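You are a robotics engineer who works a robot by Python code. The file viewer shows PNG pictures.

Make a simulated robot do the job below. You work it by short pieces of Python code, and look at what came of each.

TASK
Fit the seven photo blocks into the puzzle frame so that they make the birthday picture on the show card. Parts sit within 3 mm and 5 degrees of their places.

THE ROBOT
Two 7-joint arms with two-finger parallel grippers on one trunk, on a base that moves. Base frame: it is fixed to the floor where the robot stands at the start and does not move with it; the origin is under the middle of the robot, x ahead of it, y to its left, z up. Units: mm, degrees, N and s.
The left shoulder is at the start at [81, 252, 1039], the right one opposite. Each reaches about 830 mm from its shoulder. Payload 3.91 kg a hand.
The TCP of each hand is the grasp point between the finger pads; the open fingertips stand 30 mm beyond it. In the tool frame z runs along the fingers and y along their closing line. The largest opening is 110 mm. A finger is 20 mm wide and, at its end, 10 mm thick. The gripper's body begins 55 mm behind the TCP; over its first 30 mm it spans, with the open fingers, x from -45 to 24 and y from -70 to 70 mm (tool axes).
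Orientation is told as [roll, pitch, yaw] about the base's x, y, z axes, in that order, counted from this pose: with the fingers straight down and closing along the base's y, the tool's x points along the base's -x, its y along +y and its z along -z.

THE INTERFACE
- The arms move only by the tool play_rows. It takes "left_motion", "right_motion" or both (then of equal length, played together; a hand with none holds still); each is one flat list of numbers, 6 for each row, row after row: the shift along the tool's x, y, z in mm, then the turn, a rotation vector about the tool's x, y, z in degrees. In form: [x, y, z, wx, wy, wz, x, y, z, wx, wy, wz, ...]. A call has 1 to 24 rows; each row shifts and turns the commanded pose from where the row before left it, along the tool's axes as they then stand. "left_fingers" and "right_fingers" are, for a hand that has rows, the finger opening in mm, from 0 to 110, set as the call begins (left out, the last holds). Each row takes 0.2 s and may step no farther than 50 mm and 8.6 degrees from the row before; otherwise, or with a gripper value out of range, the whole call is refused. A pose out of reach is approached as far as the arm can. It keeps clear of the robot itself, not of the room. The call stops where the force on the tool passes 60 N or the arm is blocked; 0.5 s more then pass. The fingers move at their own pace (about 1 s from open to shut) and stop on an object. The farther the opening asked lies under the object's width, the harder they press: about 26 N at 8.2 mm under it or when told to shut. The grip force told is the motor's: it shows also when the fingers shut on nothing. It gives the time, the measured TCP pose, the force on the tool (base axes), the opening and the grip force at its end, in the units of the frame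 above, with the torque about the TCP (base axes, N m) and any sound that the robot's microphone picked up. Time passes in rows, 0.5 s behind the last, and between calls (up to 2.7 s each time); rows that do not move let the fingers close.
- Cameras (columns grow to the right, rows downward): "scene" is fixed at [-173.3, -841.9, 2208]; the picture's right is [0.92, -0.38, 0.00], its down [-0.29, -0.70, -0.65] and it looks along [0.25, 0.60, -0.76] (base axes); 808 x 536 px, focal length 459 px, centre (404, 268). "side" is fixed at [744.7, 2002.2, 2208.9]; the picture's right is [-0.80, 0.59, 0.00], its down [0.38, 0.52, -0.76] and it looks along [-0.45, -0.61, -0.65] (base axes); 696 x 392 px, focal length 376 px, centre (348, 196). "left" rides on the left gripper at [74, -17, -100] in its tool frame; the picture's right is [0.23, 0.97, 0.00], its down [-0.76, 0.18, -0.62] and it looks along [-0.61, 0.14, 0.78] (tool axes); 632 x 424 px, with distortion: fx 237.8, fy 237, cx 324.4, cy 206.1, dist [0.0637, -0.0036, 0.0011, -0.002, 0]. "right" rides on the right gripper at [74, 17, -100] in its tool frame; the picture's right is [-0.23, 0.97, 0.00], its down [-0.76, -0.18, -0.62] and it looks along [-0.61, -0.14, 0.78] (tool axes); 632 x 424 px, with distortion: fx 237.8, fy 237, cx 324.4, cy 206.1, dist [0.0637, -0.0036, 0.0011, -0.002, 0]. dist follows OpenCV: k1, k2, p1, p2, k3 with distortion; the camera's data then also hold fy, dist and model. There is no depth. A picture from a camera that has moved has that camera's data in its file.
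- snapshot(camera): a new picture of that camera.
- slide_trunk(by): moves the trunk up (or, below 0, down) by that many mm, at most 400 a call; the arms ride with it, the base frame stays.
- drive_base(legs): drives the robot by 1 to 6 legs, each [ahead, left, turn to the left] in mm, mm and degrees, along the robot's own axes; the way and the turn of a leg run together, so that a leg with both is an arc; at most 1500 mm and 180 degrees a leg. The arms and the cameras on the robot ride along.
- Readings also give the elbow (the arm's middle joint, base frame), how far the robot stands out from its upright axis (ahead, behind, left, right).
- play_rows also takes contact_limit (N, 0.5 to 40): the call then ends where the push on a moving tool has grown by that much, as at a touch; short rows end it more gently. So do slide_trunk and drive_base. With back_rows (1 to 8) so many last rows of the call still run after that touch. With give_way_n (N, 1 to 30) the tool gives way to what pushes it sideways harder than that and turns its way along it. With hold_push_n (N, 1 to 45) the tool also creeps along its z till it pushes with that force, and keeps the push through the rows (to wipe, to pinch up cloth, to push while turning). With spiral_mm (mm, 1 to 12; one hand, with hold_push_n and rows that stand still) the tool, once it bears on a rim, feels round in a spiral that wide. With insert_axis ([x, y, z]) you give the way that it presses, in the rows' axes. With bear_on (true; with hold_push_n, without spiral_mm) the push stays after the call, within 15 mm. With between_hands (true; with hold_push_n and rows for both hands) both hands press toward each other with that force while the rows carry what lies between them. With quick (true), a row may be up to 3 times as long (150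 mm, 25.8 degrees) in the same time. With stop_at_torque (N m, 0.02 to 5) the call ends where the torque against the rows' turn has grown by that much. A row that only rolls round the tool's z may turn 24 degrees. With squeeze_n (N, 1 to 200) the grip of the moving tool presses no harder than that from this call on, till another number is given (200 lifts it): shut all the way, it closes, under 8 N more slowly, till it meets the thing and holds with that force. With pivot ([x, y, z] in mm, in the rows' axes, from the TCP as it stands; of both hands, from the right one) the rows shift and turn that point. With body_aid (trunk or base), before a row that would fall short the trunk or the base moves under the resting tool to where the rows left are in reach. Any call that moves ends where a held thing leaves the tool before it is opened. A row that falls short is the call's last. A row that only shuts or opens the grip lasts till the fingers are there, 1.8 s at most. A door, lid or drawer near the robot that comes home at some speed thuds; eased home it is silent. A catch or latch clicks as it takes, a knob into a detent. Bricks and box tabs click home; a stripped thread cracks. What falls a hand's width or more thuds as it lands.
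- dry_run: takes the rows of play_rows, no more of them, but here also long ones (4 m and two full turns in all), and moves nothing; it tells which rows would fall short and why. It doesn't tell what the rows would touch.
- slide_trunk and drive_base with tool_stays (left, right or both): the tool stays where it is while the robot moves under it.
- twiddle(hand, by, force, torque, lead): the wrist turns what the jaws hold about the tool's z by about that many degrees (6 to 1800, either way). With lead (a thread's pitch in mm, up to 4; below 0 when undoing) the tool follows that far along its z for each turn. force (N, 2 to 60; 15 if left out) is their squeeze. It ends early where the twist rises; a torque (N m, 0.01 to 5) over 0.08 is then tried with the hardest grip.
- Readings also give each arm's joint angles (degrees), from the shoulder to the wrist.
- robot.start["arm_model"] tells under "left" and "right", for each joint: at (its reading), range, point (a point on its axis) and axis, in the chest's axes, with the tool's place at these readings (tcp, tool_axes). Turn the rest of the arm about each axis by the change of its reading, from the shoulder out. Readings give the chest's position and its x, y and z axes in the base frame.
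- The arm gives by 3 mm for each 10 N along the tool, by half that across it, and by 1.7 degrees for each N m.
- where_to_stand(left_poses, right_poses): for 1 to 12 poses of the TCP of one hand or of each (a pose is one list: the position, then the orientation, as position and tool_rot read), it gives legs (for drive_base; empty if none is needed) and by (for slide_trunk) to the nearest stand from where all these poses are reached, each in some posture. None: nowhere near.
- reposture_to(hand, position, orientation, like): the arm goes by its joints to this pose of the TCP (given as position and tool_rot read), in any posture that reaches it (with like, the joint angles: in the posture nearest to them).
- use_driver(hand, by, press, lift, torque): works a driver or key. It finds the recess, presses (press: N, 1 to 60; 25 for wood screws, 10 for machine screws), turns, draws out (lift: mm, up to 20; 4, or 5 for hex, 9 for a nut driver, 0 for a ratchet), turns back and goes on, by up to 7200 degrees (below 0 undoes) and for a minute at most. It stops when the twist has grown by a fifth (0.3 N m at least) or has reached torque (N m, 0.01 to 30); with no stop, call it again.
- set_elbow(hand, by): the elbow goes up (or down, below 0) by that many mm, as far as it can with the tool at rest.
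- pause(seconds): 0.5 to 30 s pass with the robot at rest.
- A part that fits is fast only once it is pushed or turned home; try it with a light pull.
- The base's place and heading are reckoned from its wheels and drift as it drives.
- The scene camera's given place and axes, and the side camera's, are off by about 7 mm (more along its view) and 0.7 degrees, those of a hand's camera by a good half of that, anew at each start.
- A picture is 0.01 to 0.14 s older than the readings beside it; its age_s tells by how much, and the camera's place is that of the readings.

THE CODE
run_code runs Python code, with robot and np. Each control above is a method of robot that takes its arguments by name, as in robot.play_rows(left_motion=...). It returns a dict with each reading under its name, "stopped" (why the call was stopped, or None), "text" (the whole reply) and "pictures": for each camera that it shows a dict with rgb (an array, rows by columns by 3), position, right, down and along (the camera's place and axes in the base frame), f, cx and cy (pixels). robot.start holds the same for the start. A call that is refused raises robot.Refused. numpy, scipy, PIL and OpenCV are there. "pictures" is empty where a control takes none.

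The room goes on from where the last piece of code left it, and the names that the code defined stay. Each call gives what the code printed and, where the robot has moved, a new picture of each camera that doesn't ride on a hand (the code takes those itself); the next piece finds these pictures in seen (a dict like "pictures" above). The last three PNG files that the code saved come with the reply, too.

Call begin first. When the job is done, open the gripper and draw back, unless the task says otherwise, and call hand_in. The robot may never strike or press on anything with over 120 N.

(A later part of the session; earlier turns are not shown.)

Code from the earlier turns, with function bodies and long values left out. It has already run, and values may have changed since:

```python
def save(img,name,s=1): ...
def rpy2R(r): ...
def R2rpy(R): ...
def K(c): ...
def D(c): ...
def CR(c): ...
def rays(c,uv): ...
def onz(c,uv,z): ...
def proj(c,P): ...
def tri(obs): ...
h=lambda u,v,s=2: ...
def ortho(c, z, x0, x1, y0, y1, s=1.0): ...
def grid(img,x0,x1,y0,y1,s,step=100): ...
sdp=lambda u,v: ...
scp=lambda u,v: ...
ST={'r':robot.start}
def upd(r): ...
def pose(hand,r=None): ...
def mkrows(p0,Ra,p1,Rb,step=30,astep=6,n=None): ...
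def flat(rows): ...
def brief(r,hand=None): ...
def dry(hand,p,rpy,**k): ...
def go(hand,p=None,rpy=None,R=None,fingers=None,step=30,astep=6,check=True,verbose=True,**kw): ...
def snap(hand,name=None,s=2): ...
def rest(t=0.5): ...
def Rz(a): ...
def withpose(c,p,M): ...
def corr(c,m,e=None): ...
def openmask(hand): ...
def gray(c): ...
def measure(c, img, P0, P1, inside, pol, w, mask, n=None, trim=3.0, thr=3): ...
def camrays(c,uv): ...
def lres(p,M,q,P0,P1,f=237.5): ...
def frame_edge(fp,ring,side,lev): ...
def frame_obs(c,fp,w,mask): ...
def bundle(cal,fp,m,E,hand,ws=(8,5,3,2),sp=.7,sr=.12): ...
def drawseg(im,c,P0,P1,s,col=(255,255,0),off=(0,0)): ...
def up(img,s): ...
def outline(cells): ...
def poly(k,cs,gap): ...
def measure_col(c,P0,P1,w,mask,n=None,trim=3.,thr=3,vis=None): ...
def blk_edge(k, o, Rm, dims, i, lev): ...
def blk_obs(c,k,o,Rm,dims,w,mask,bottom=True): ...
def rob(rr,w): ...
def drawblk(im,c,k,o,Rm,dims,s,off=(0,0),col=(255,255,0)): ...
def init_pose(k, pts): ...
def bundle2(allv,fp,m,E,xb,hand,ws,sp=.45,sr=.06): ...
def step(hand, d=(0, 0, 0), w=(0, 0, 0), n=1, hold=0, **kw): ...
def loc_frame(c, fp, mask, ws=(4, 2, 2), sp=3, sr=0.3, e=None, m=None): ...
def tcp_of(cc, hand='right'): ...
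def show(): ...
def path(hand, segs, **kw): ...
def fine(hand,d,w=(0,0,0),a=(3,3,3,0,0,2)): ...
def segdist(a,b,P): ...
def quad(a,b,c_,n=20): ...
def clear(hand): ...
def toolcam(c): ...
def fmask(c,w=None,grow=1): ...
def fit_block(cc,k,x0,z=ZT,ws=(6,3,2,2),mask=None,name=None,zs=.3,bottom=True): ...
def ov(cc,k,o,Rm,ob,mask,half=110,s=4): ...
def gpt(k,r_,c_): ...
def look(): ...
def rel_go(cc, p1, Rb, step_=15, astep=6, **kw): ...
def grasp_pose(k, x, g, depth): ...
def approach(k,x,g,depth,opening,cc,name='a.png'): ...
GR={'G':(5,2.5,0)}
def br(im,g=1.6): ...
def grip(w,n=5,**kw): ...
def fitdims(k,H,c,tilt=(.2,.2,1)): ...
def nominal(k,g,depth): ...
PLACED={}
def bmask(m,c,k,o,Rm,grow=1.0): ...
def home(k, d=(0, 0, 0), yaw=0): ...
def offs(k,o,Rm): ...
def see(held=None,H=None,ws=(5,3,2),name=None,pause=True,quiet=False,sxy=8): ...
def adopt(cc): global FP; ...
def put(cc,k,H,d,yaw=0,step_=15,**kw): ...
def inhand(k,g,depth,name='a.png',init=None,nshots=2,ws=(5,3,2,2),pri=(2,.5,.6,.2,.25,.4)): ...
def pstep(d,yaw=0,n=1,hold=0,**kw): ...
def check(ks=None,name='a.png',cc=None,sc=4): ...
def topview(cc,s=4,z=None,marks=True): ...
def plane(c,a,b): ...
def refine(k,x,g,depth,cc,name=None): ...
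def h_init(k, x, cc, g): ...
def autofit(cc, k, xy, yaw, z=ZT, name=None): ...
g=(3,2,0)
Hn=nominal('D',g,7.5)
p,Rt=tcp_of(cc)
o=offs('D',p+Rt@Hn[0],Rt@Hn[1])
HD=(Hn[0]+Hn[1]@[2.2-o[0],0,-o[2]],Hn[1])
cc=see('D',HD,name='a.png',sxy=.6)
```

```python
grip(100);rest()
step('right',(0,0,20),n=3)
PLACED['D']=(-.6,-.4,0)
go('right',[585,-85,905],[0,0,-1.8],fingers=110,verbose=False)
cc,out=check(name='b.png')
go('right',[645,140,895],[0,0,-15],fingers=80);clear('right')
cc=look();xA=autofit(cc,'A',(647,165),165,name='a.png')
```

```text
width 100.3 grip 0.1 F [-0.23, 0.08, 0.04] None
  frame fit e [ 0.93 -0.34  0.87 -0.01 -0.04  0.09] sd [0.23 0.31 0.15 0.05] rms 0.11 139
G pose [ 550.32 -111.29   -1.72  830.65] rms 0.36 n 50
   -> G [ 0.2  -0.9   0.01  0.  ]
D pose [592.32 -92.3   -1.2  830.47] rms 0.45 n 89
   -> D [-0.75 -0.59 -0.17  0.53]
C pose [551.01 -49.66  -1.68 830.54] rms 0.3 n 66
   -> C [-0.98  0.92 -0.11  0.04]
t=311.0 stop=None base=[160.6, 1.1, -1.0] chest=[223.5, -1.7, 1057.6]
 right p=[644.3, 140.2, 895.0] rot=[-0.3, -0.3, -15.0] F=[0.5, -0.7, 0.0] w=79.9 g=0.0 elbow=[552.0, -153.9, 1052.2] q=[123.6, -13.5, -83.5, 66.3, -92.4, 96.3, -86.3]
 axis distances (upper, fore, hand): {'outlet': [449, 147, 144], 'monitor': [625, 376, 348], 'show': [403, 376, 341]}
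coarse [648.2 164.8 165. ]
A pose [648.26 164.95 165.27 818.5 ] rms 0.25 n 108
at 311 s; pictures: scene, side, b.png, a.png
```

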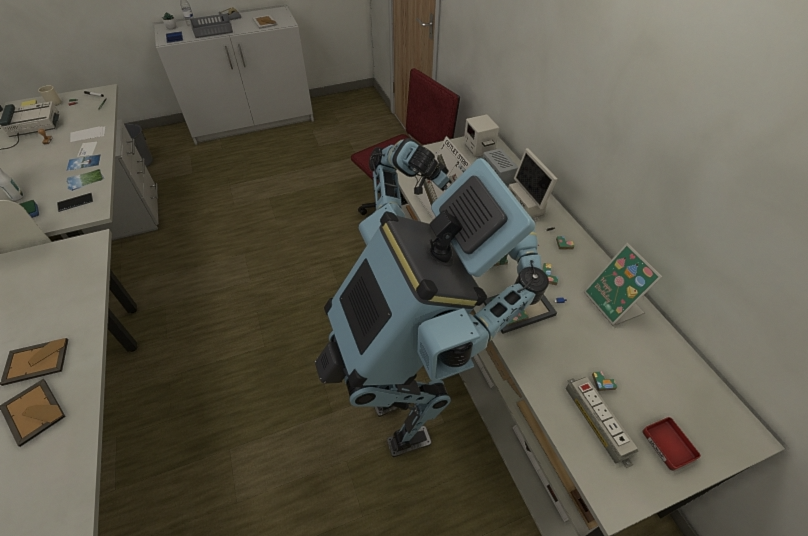

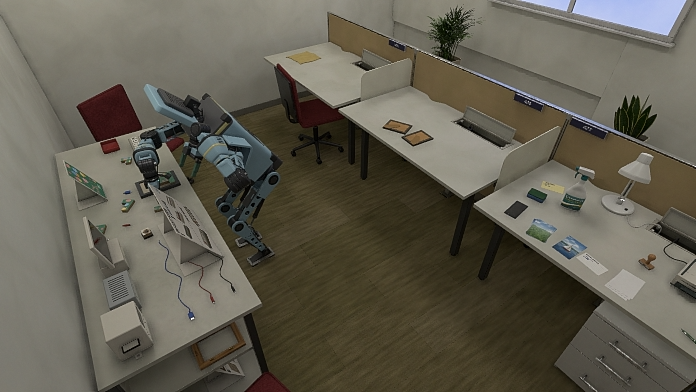

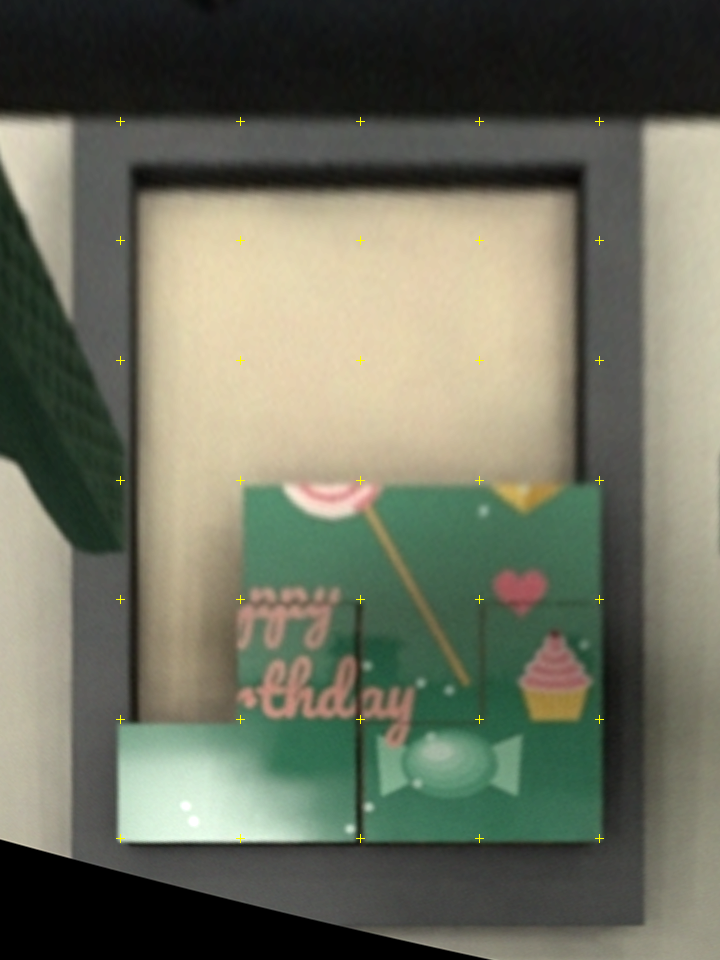

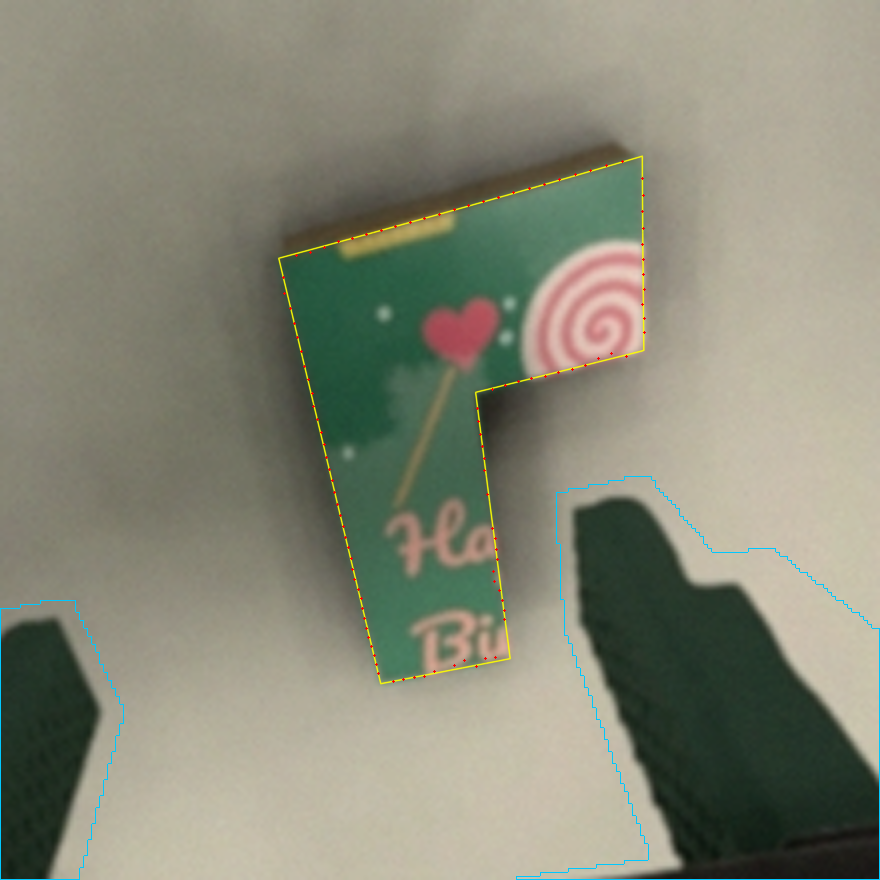

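```python
PLACED.update(D=(-.9,-.5,0),C=(-.8,.85,0))
g=(3.1,0,180)
cc,xA=approach('A',xA,g,11,48,cc,name=None);clear('right')
grip(18)
step('right',(0,0,12),n=3)
step('right',(0,-70,0),(0,0,15),n=6)
step('right',(0,0,-14),n=10,contact_limit=3);brief(ST['r'],'right')
grip(48);rest()
step('right',(0,0,50),n=4)
go('right',[635,70,900],[0,0,-90],fingers=80,verbose=False)
go('right',[640,95,895],[0,0,-180],verbose=False);clear('right')
cc=look();xA=autofit(cc,'A',(645,95),180,name='a.png')
```

```text
Traceback (most recent call last):
  File "code61", line 4, in <module>
    cc,xA=approach('A',xA,g,11,48,cc,name=None);clear('right')
          ~~~~~~~~^^^^^^^^^^^^^^^^^^^^^^^^^^^^^
  File "code35", line 21, in approach
    rel_go(cc,p+[0,0,depth+12],Rg,fingers=opening,contact_limit=8)
    ~~~~~~^^^^^^^^^^^^^^^^^^^^^^^^^^^^^^^^^^^^^^^^^^^^^^^^^^^^^^^^
  File "code35", line 11, in rel_go
    if 'every row is in reach' not in d['text']: raise RuntimeError(d['text'])
                                                 ^^^^^^^^^^^^^^^^^^^^^^^^^^^^^
RuntimeError: right hand would fall short: row 2, 3 (row 2: the arm would meet the robot's body; short by 13.0 mm and 0.0 degrees; no clear posture reaches the last pose from here; it does with the base 100.0 mm ahead and 0.0 to the left; it does with the tool turned by [13.0, 8.0, 0.0] degrees about the base axes; with body_aid the robot looks for a place from which the rows are in reach)
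at 311 s; pictures: scene, side
```

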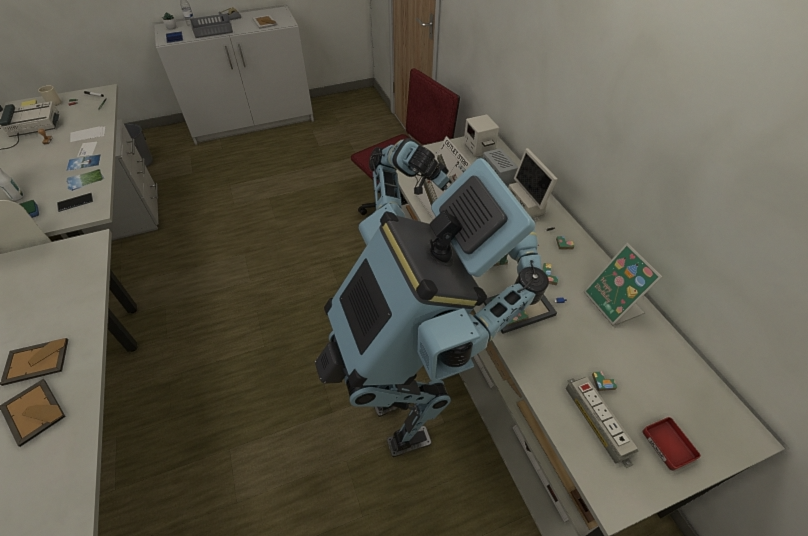

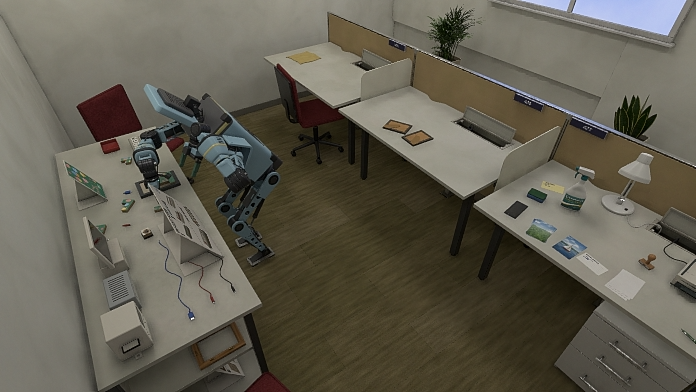

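```python
r=upd(robot.drive_base(legs=[[0,80,0]],tool_stays='right'));brief(r,'right')
cc=look();xA=autofit(cc,'A',(647,165),165)
g=(3.1,0,180)
cc,xA=approach('A',xA,g,11,48,cc,name='a.png');clear('right')
```

```text
t=313.6 stop=None base=[165.4, 83.4, -1.0] chest=[226.3, 81.2, 1056.8]
 right p=[646.6, 141.7, 895.6] rot=[-0.3, -0.3, -15.0] F=[-1.0, -0.1, 0.6] w=79.9 g=0.1 elbow=[572.7, -155.6, 1045.4] q=[122.7, 1.3, -82.8, 84.3, -91.5, 97.3, -83.2]
coarse [646.2 167.8 165. ]
A pose [646.27 167.67 165.41 818.16] rms 0.23 n 109
A pose [647.72 167.87 165.43 818.12] rms 0.23 n 109
A pose [647.83 167.86 165.42 818.99] rms 0.19 n 108
error in tool axes [0.08 0.48 0.09] [-0.16 -0.29  0.11]
t=318.8 stop=None base=[165.4, 83.2, -1.0] chest=[226.4, 80.9, 1056.8]
 right p=[654.2, 157.2, 835.2] rot=[-0.1, 0.2, -14.5] F=[-0.3, 0.5, 0.8] w=47.7 g=0.0 elbow=[569.1, -139.0, 1014.5] q=[117.8, -1.5, -86.8, 79.1, -95.7, 92.3, -86.2]
 axis distances (upper, fore, hand): {'outlet': [428, 127, 127], 'monitor': [598, 350, 330], 'show': [372, 348, 335]}
at 319 s; pictures: scene, side, a.png
```

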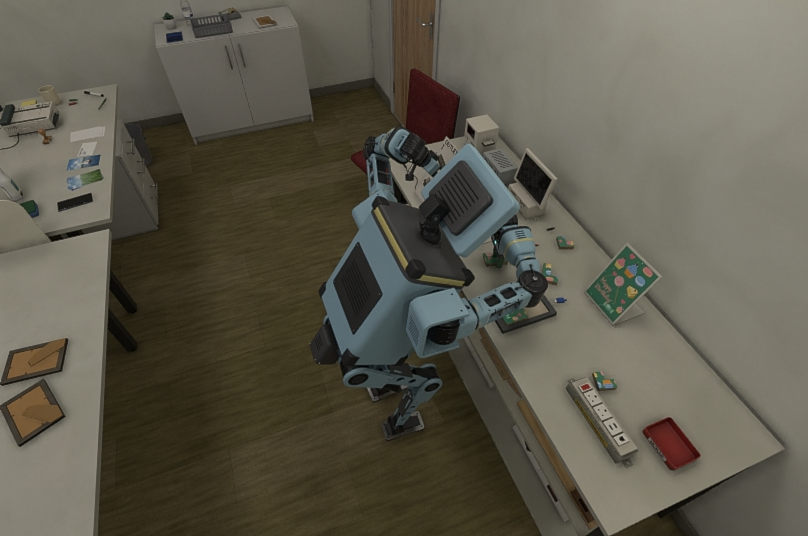

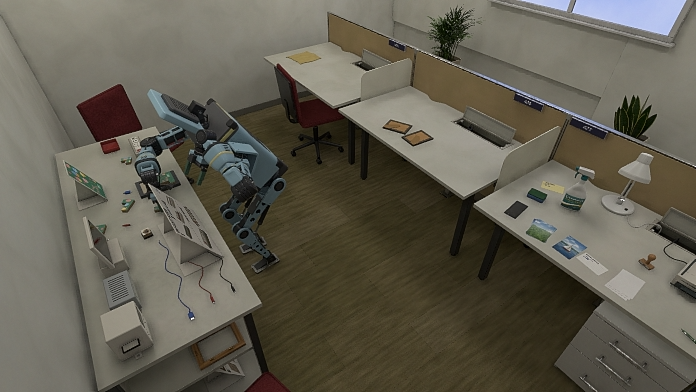

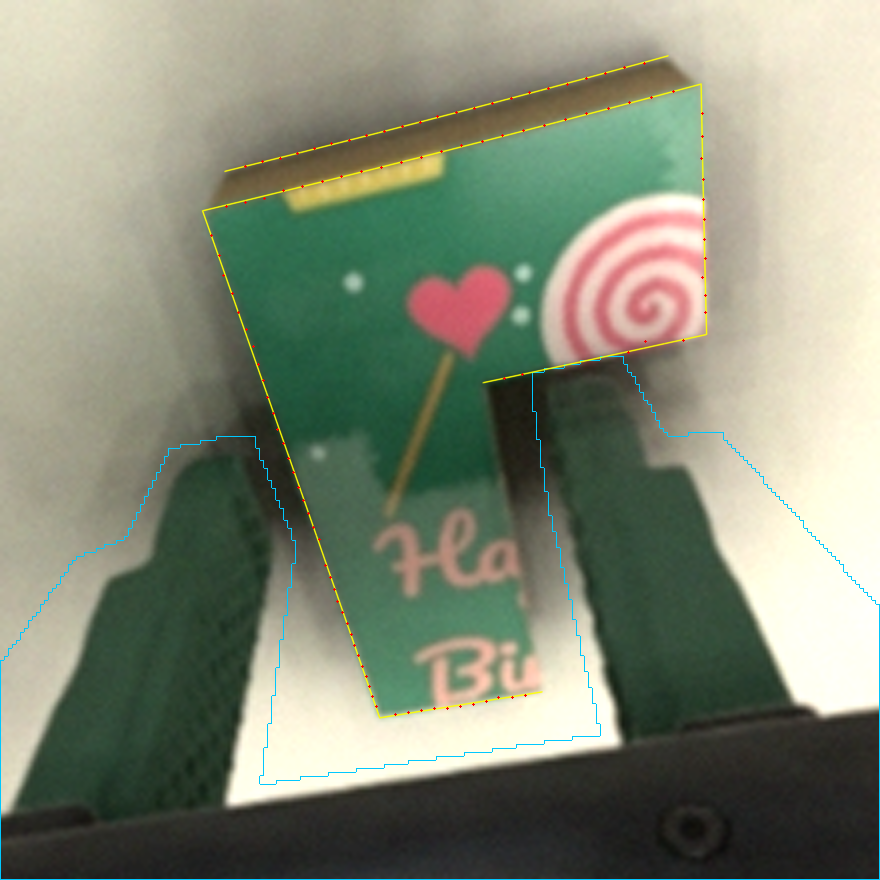

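```python
grip(18)
step('right',(0,0,12),n=3)
step('right',(0,-70,0),(0,0,15),n=6)
step('right',(0,0,-14),n=10,contact_limit=3);brief(ST['r'],'right')
grip(48);rest()
step('right',(0,0,50),n=4)
go('right',[635,70,900],[0,0,-90],fingers=80,verbose=False)
go('right',[640,95,895],[0,0,-180],verbose=False);clear('right')
cc=look();xA=autofit(cc,'A',(645,95),180,name='a.png')
```

```text
width 28.5 grip 25.5 F [0.12, -0.08, 0.33] None
STOP: stopped in row 10 (right hand): the force on the tool changed by as much as was asked; the
t=325.7 stop=stopped in row 10 (right hand): the force on the tool changed by as much as was asked; the commanded pose now lies on the row's line, as far along as the tool got base=[165.4, 83.2, -1.0] chest=[226.3, 80.8, 1056.8]
 right p=[655.1, 87.0, 835.7] rot=[0.3, 0.0, 0.0] F=[0.0, 0.6, 0.1] w=28.5 g=26.2 elbow=[568.5, -212.2, 1015.6] q=[117.6, 10.7, -86.6, 91.2, -95.4, 92.2, -100.8]
width 48.5 grip 0.1 F [0.01, 0.2, 0.2] None
 axis distances (upper, fore, hand): {'outlet': [492, 193, 189], 'monitor': [649, 401, 376], 'show': [383, 360, 317]}
coarse [642.2  94.2 180. ]
A pose [642.44  94.48 179.98 818.41] rms 0.26 n 98
at 337 s; pictures: scene, side, a.png
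```

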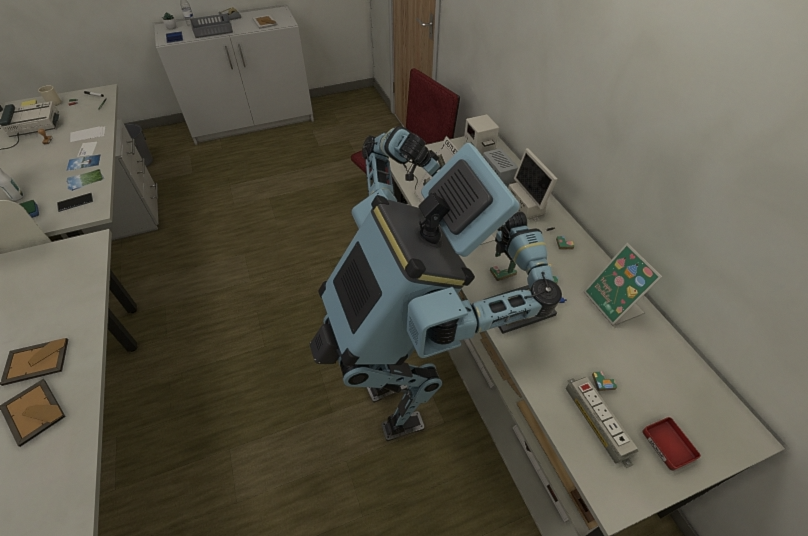

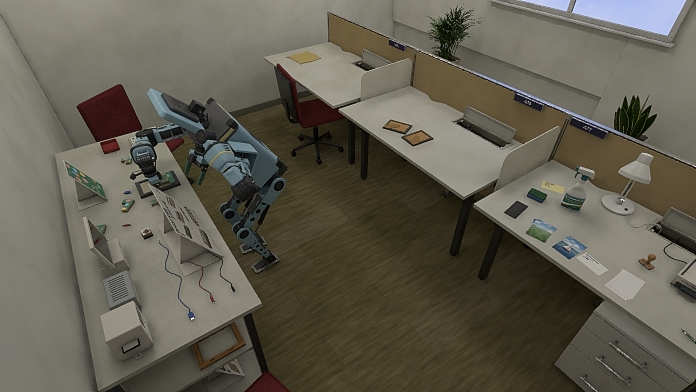

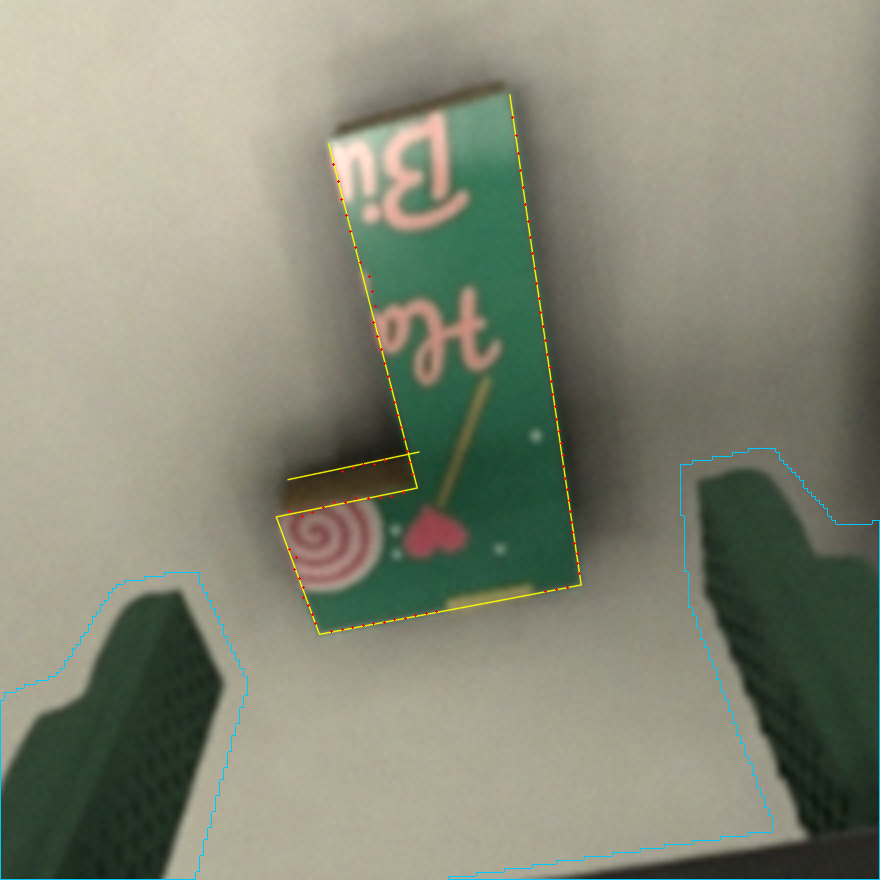

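```python
GR['A']=(2,.5,0)
cc,xA=approach('A',xA,GR['A'],8,76,cc,name=None)
H0=h_init('A',xA,cc,GR['A'])
grip(48)
step('right',(0,0,10),n=3);step('right',(0,-10,65),n=6)
HA=inhand('A',GR['A'],8,init=H0,name='b.png')
go('right',[610,10,920],[0,0,-90],verbose=False)
go('right',[595,-60,915],[0,0,-1.8])
cc=see('A',HA,ws=(9,6,3,2),name='a.png');adopt(cc)
```

```text
A pose [644.72  96.14 179.92 818.07] rms 0.19 n 105
A pose [645.08  95.32 180.07 817.95] rms 0.22 n 101
error in tool axes [-0.33 -0.07 -0.07] [-0.07  0.35  0.03]
t=341.6 stop=None base=[165.4, 83.2, -1.0] chest=[224.3, 80.8, 1056.2]
 right p=[622.5, 101.5, 839.7] rot=[-0.1, -0.2, -180.0] F=[-0.1, 0.5, -0.7] w=76.4 g=0.2 elbow=[566.9, -200.1, 1014.6] q=[117.6, 9.3, -86.7, 96.0, -94.9, 92.9, 85.4]
grip depth 8.07
width 58.5 grip 26.1 F [0.02, 0.12, 0.01] None
in hand off [-0.33 -0.02  0.66 -0.    0.    0.1 ] sd [0.27 0.08 0.32 0.19 0.22 0.14] rms 0.21 90
t=353.5 stop=None base=[165.4, 83.2, -1.0] chest=[226.2, 82.0, 1054.8]
 right p=[594.1, -61.7, 913.3] rot=[0.2, 0.1, -1.6] F=[0.3, 0.8, -0.3] w=58.5 g=26.0 elbow=[515.6, -352.9, 1044.5] q=[121.9, 37.2, -77.8, 118.7, -85.2, 100.3, -97.7]
  frame fit e [-0.61 -1.9   1.29 -0.03 -0.05  0.1 ] sd [0.31 0.32 0.17 0.09] rms 0.15 118
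A off (X,Y,z,rx,ry,yaw) [-35.32 -15.55  61.44   0.25   0.49   0.1 ] F [-0.32, 0.06, -0.44] M [0.0, 0.0, 0.01]
frame now [616.51 -75.73  -1.82]
at 354 s; pictures: scene, side, b.png, a.png
```

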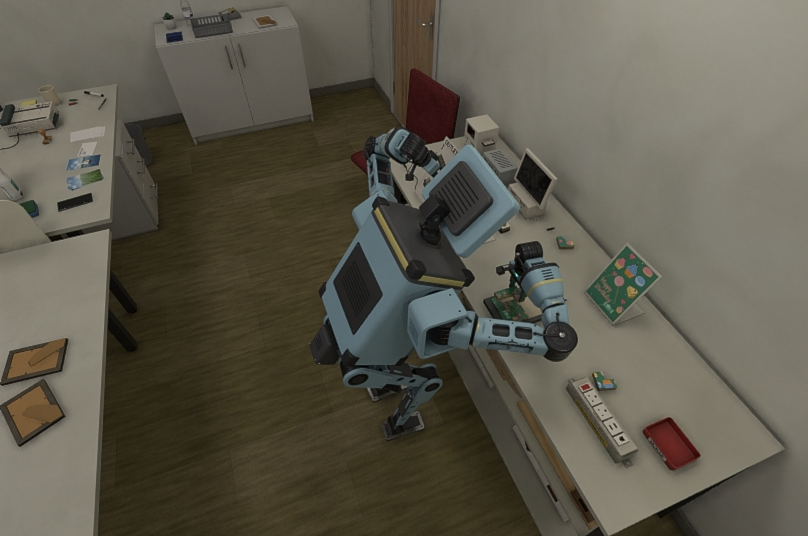

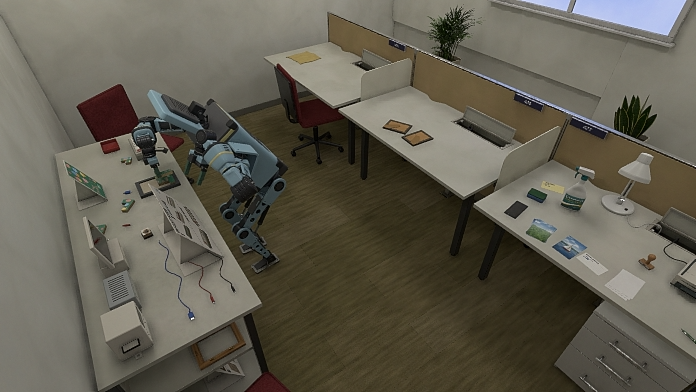

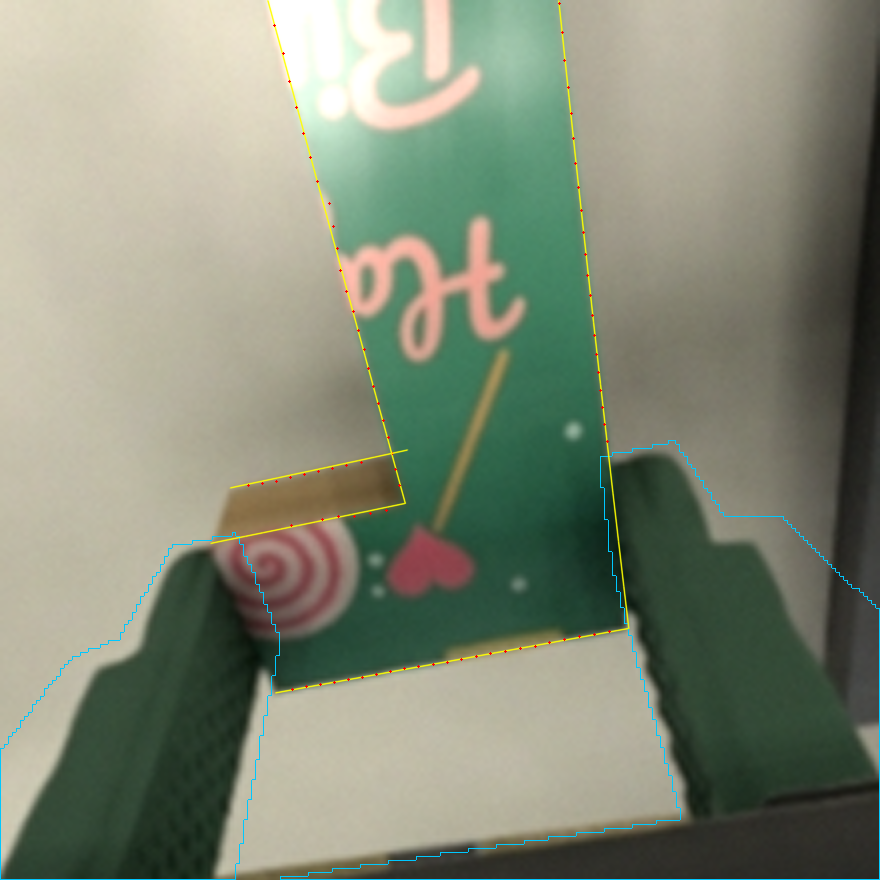

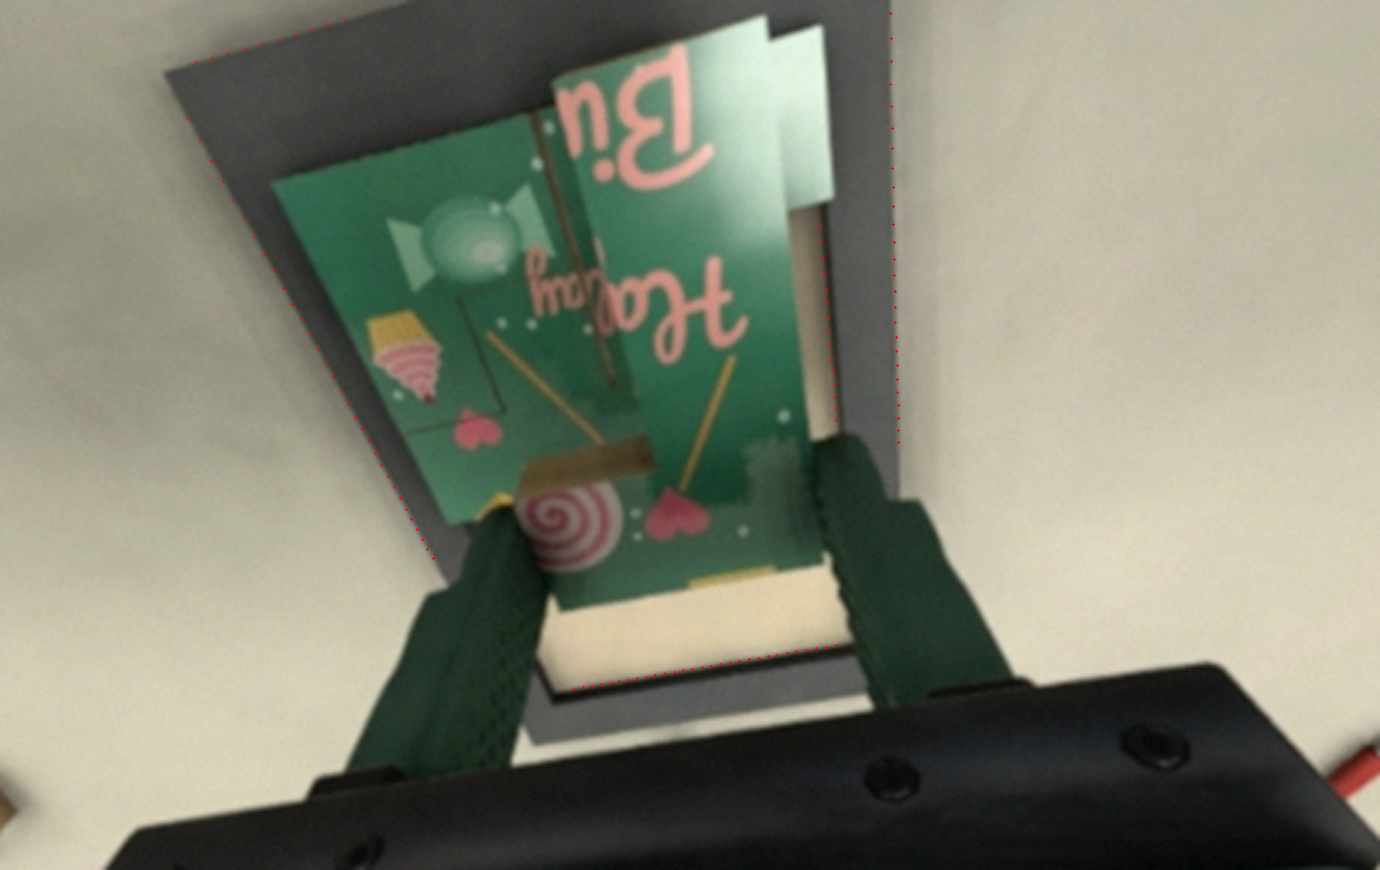

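```python
cc=see('A',HA,pause=False,quiet=True)
put(cc,'A',HA,(3,3,26))
cc=see('A',HA,sxy=.7)
put(cc,'A',HA,(2.5,3,11.5),step_=2.5,contact_limit=2.5)
cc=see('A',HA,sxy=.7)
pstep((0,-cc['off'][1]-.5,0),n=4,contact_limit=2.5)
cc=see('A',HA,name='a.png',sxy=.7)
```

```text
A off (X,Y,z,rx,ry,yaw) [-35.32 -15.55  61.45   0.26   0.49   0.1 ] F [-0.32, 0.06, -0.44] M [0.0, 0.0, 0.01]
  frame fit e [-0.26 -0.33 -0.31  0.01  0.    0.02] sd [0.35 0.24 0.17 0.07] rms 0.1 106
A off (X,Y,z,rx,ry,yaw) [ 2.98  3.24 26.79  0.01  0.04  0.13] F [0.27, 0.22, -0.39] M [-0.03, -0.02, -0.01]
  frame fit e [ 0.36 -1.84  0.05 -0.07 -0.09 -0.09] sd [0.34 0.23 0.17 0.07] rms 0.2 90
A off (X,Y,z,rx,ry,yaw) [ 3.64  3.55 11.52 -0.05  0.2   0.06] F [0.09, -0.04, -0.68] M [0.04, -0.03, -0.01]
  frame fit e [ 0.77  0.25  0.56  0.01 -0.07 -0.1 ] sd [0.36 0.23 0.16 0.09] rms 0.12 88
A off (X,Y,z,rx,ry,yaw) [ 2.96 -0.84 11.26 -0.02  0.16  0.03] F [0.32, 0.32, -0.4] M [0.0, -0.02, 0.0]
at 360 s; pictures: scene, side, a.png
```

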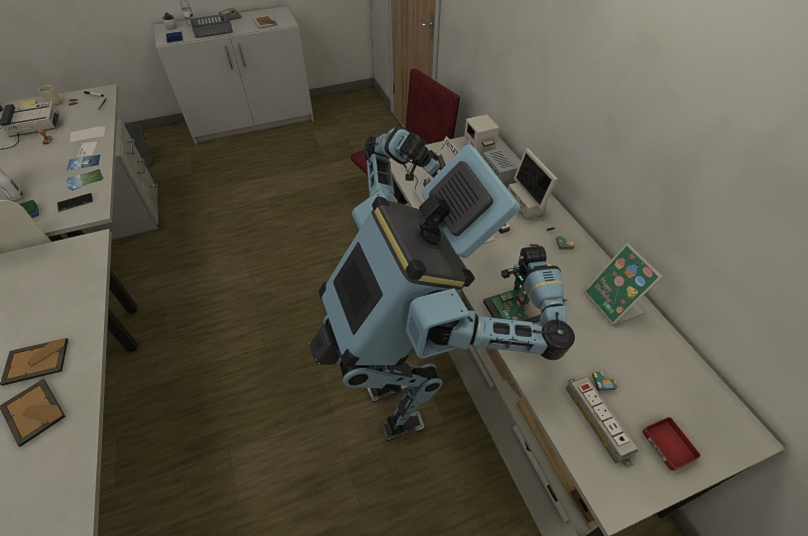

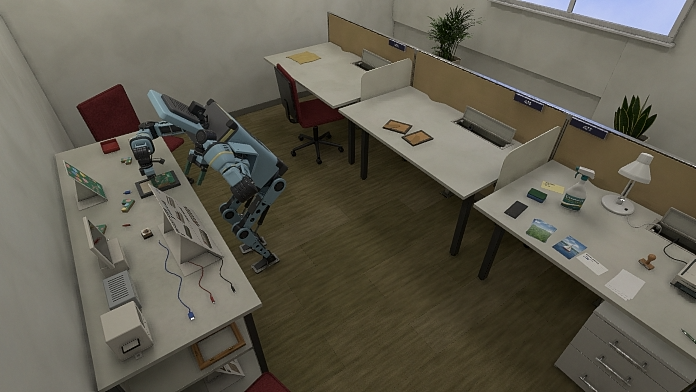

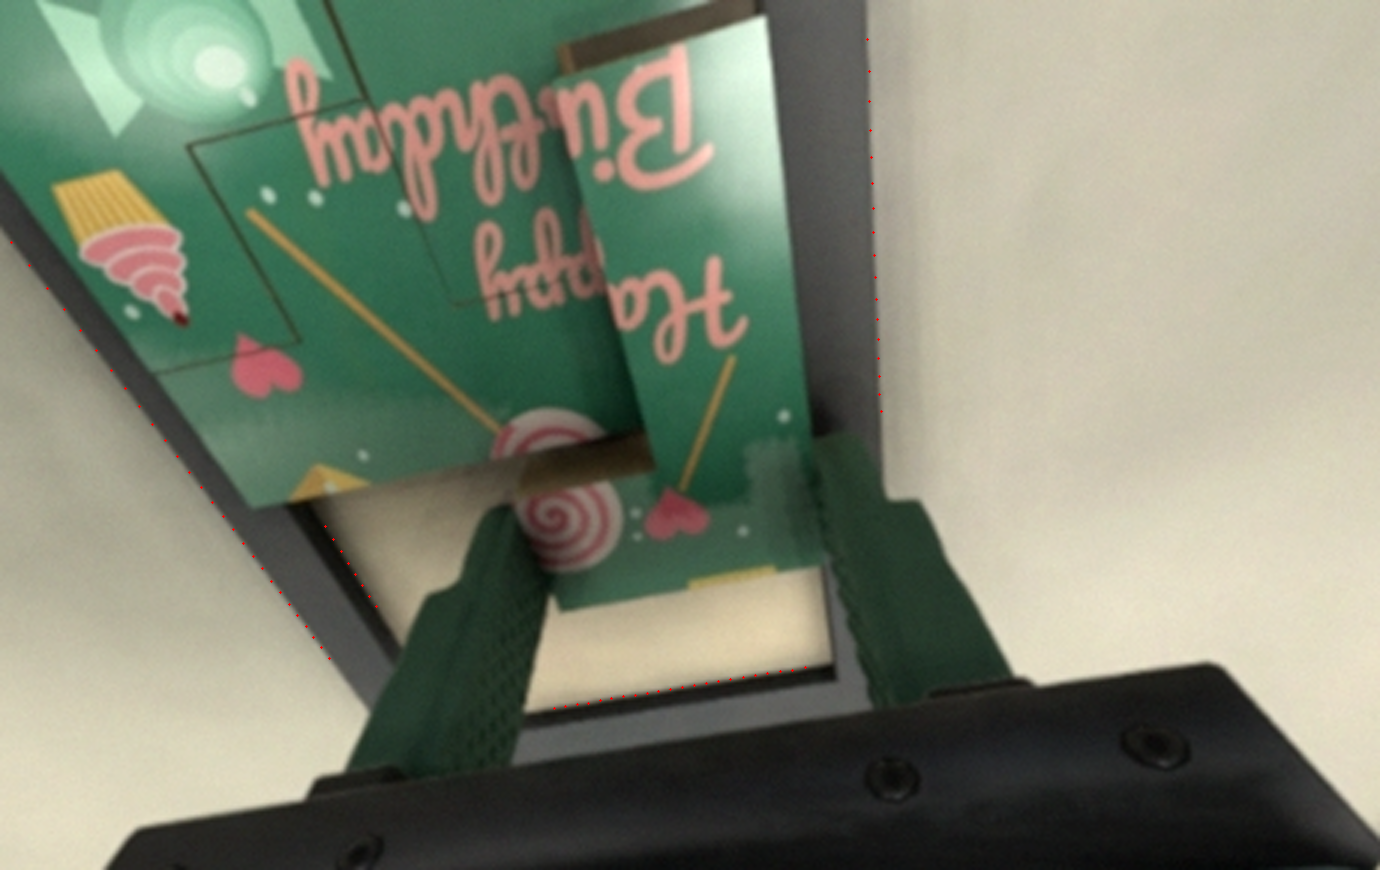

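```python
pstep((0,0,2.0-cc['off'][2]),n=7,contact_limit=3)
cc=see('A',HA,sxy=.7)
pstep((-cc['off'][0]-.9,0.3-cc['off'][1],0),n=4,contact_limit=3)
cc=see('A',HA,name='a.png',sxy=.7)
```

```text
frame fit e [ 0.22 -0.96 -0.05 -0.03 -0.03 -0.01] sd [0.36 0.22 0.15 0.09] rms 0.12 74
A off (X,Y,z,rx,ry,yaw) [ 2.93 -0.96  1.89  0.01  0.11  0.06] F [-0.14, -0.16, -0.73] M [-0.01, -0.01, -0.02]
  frame fit e [-0.02 -0.76 -0.13 -0.02 -0.01 -0.09] sd [0.7  0.23 0.16 0.08] rms 0.11 52
A off (X,Y,z,rx,ry,yaw) [-0.36  0.44  1.55 -0.    0.07  0.11] F [0.01, -0.07, -0.31] M [0.0, -0.03, 0.02]
at 364 s; pictures: scene, side, a.png
```

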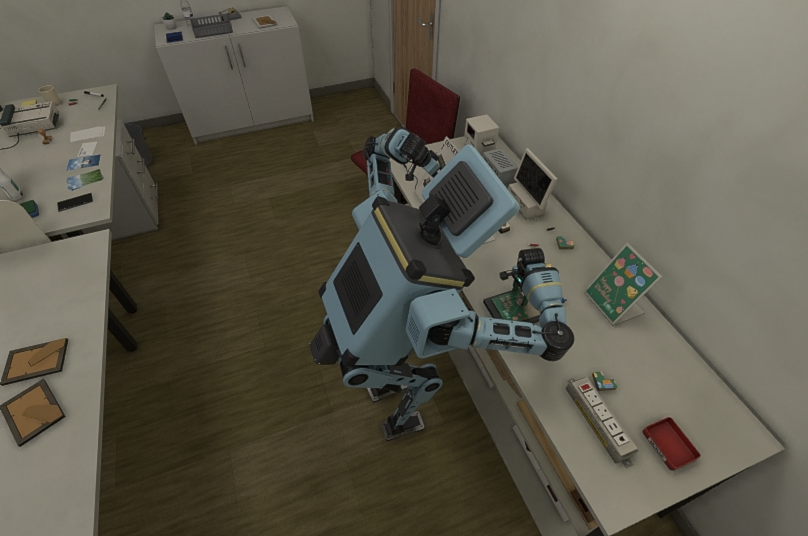

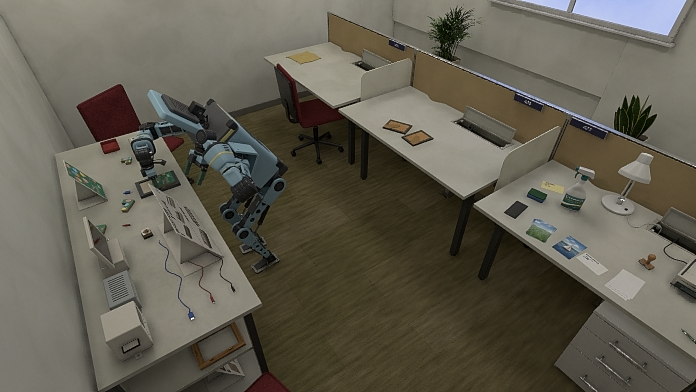

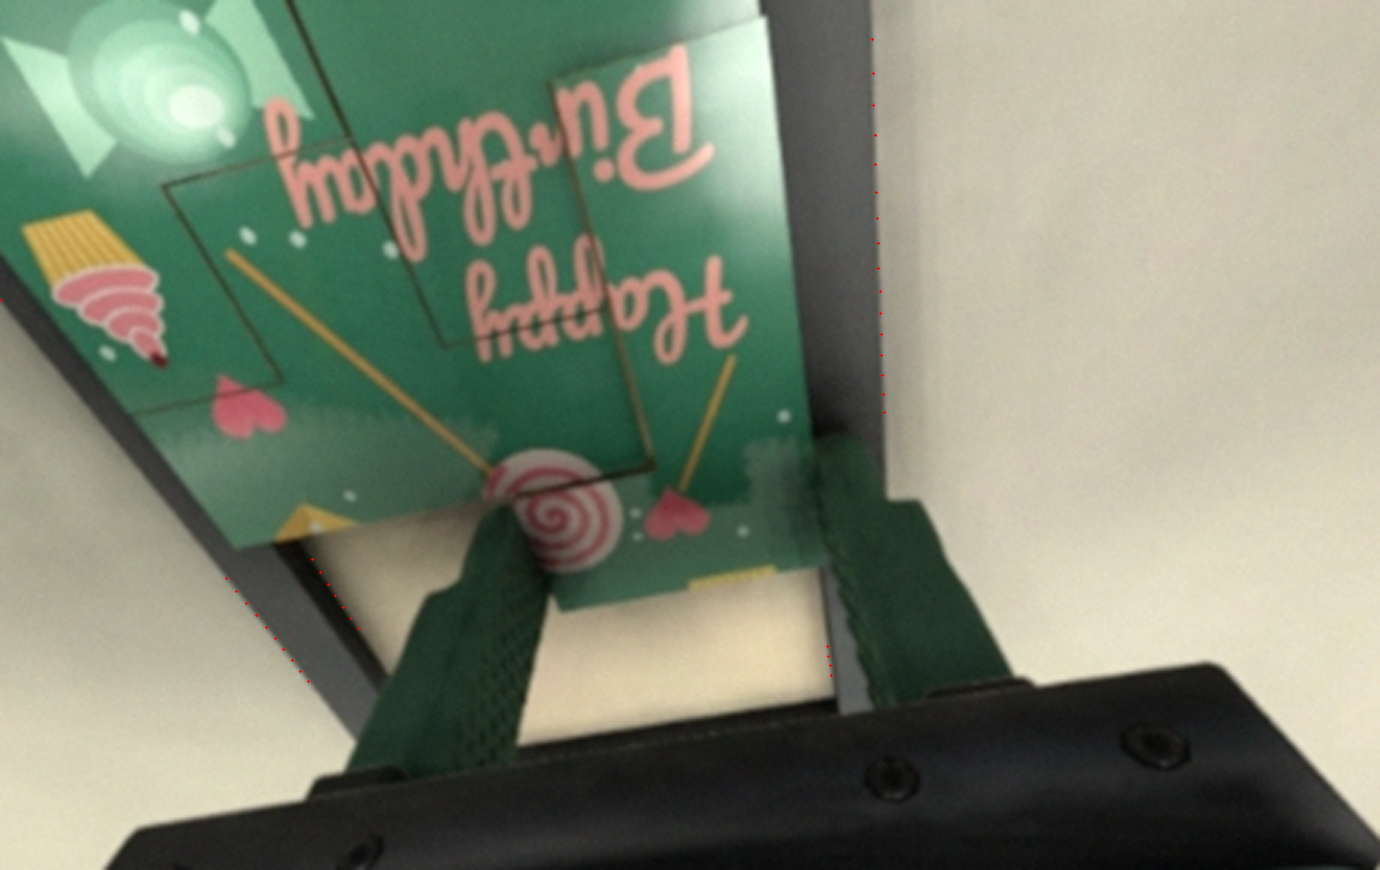

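```python
pstep((-.4,0,-3),n=4,contact_limit=3)
cc=see('A',HA,sxy=.7)
grip(70);rest()
step('right',(0,0,20),n=3)
PLACED['A']=(-.6,.4,0);PLACED['C']=(-.8,0,0)
go('right',[590,-75,910],[0,0,-1.8],fingers=110,verbose=False)
cc,out=check(name='b.png')
go('right',[660,-260,940],[0,0,-60],verbose=False,fingers=80)
go('right',[715,-445,915],[0,0,-106])
cc=look();xE=autofit(cc,'E',(708,-448),-106)
save(br(cc['rgb']),'a.png',2)
```

```text
frame fit e [ 0.01  0.26  0.2   0.   -0.03  0.1 ] sd [0.7  0.22 0.17 0.07] rms 0.12 48
A off (X,Y,z,rx,ry,yaw) [-1.63  0.46 -0.86 -0.03  0.12  0.11] F [-0.24, -0.07, -0.16] M [-0.04, 0.01, 0.01]
width 69.4 grip 0.1 F [0.11, 0.07, -0.23] None
  frame fit e [-1.32 -0.28 -0.12  0.   -0.03  0.02] sd [0.24 0.31 0.16 0.04] rms 0.08 148
G pose [ 550.79 -109.5    -2.03  830.57] rms 0.29 n 48
   -> G [ 0.17 -0.96 -0.08 -0.21]
D pose [592.34 -90.95  -0.39 830.44] rms 0.4 n 79
   -> D [-1.25 -1.03 -0.21  1.44]
C pose [552.36 -48.82  -2.21 830.44] rms 0.47 n 59
   -> C [-0.19 -0.06 -0.21 -0.38]
A pose [608.88 -37.58  -1.77 830.42] rms 0.28 n 72
   -> A [-1.37  0.51 -0.22  0.05]
t=374.0 stop=None base=[165.4, 83.2, -1.0] chest=[225.1, 80.2, 1061.4]
 right p=[715.6, -444.9, 914.9] rot=[-0.5, -0.2, -105.6] F=[0.1, -0.1, 0.8] w=79.5 g=0.0 elbow=[413.8, -455.6, 1048.0] q=[119.1, 62.0, -74.2, 71.4, -95.7, 101.7, -66.9]
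coarse [ 707.2 -441.8 -109. ]
E pose [ 706.98 -441.97 -108.44  818.75] rms 0.17 n 98
at 374 s; pictures: scene, side, b.png, a.png
```

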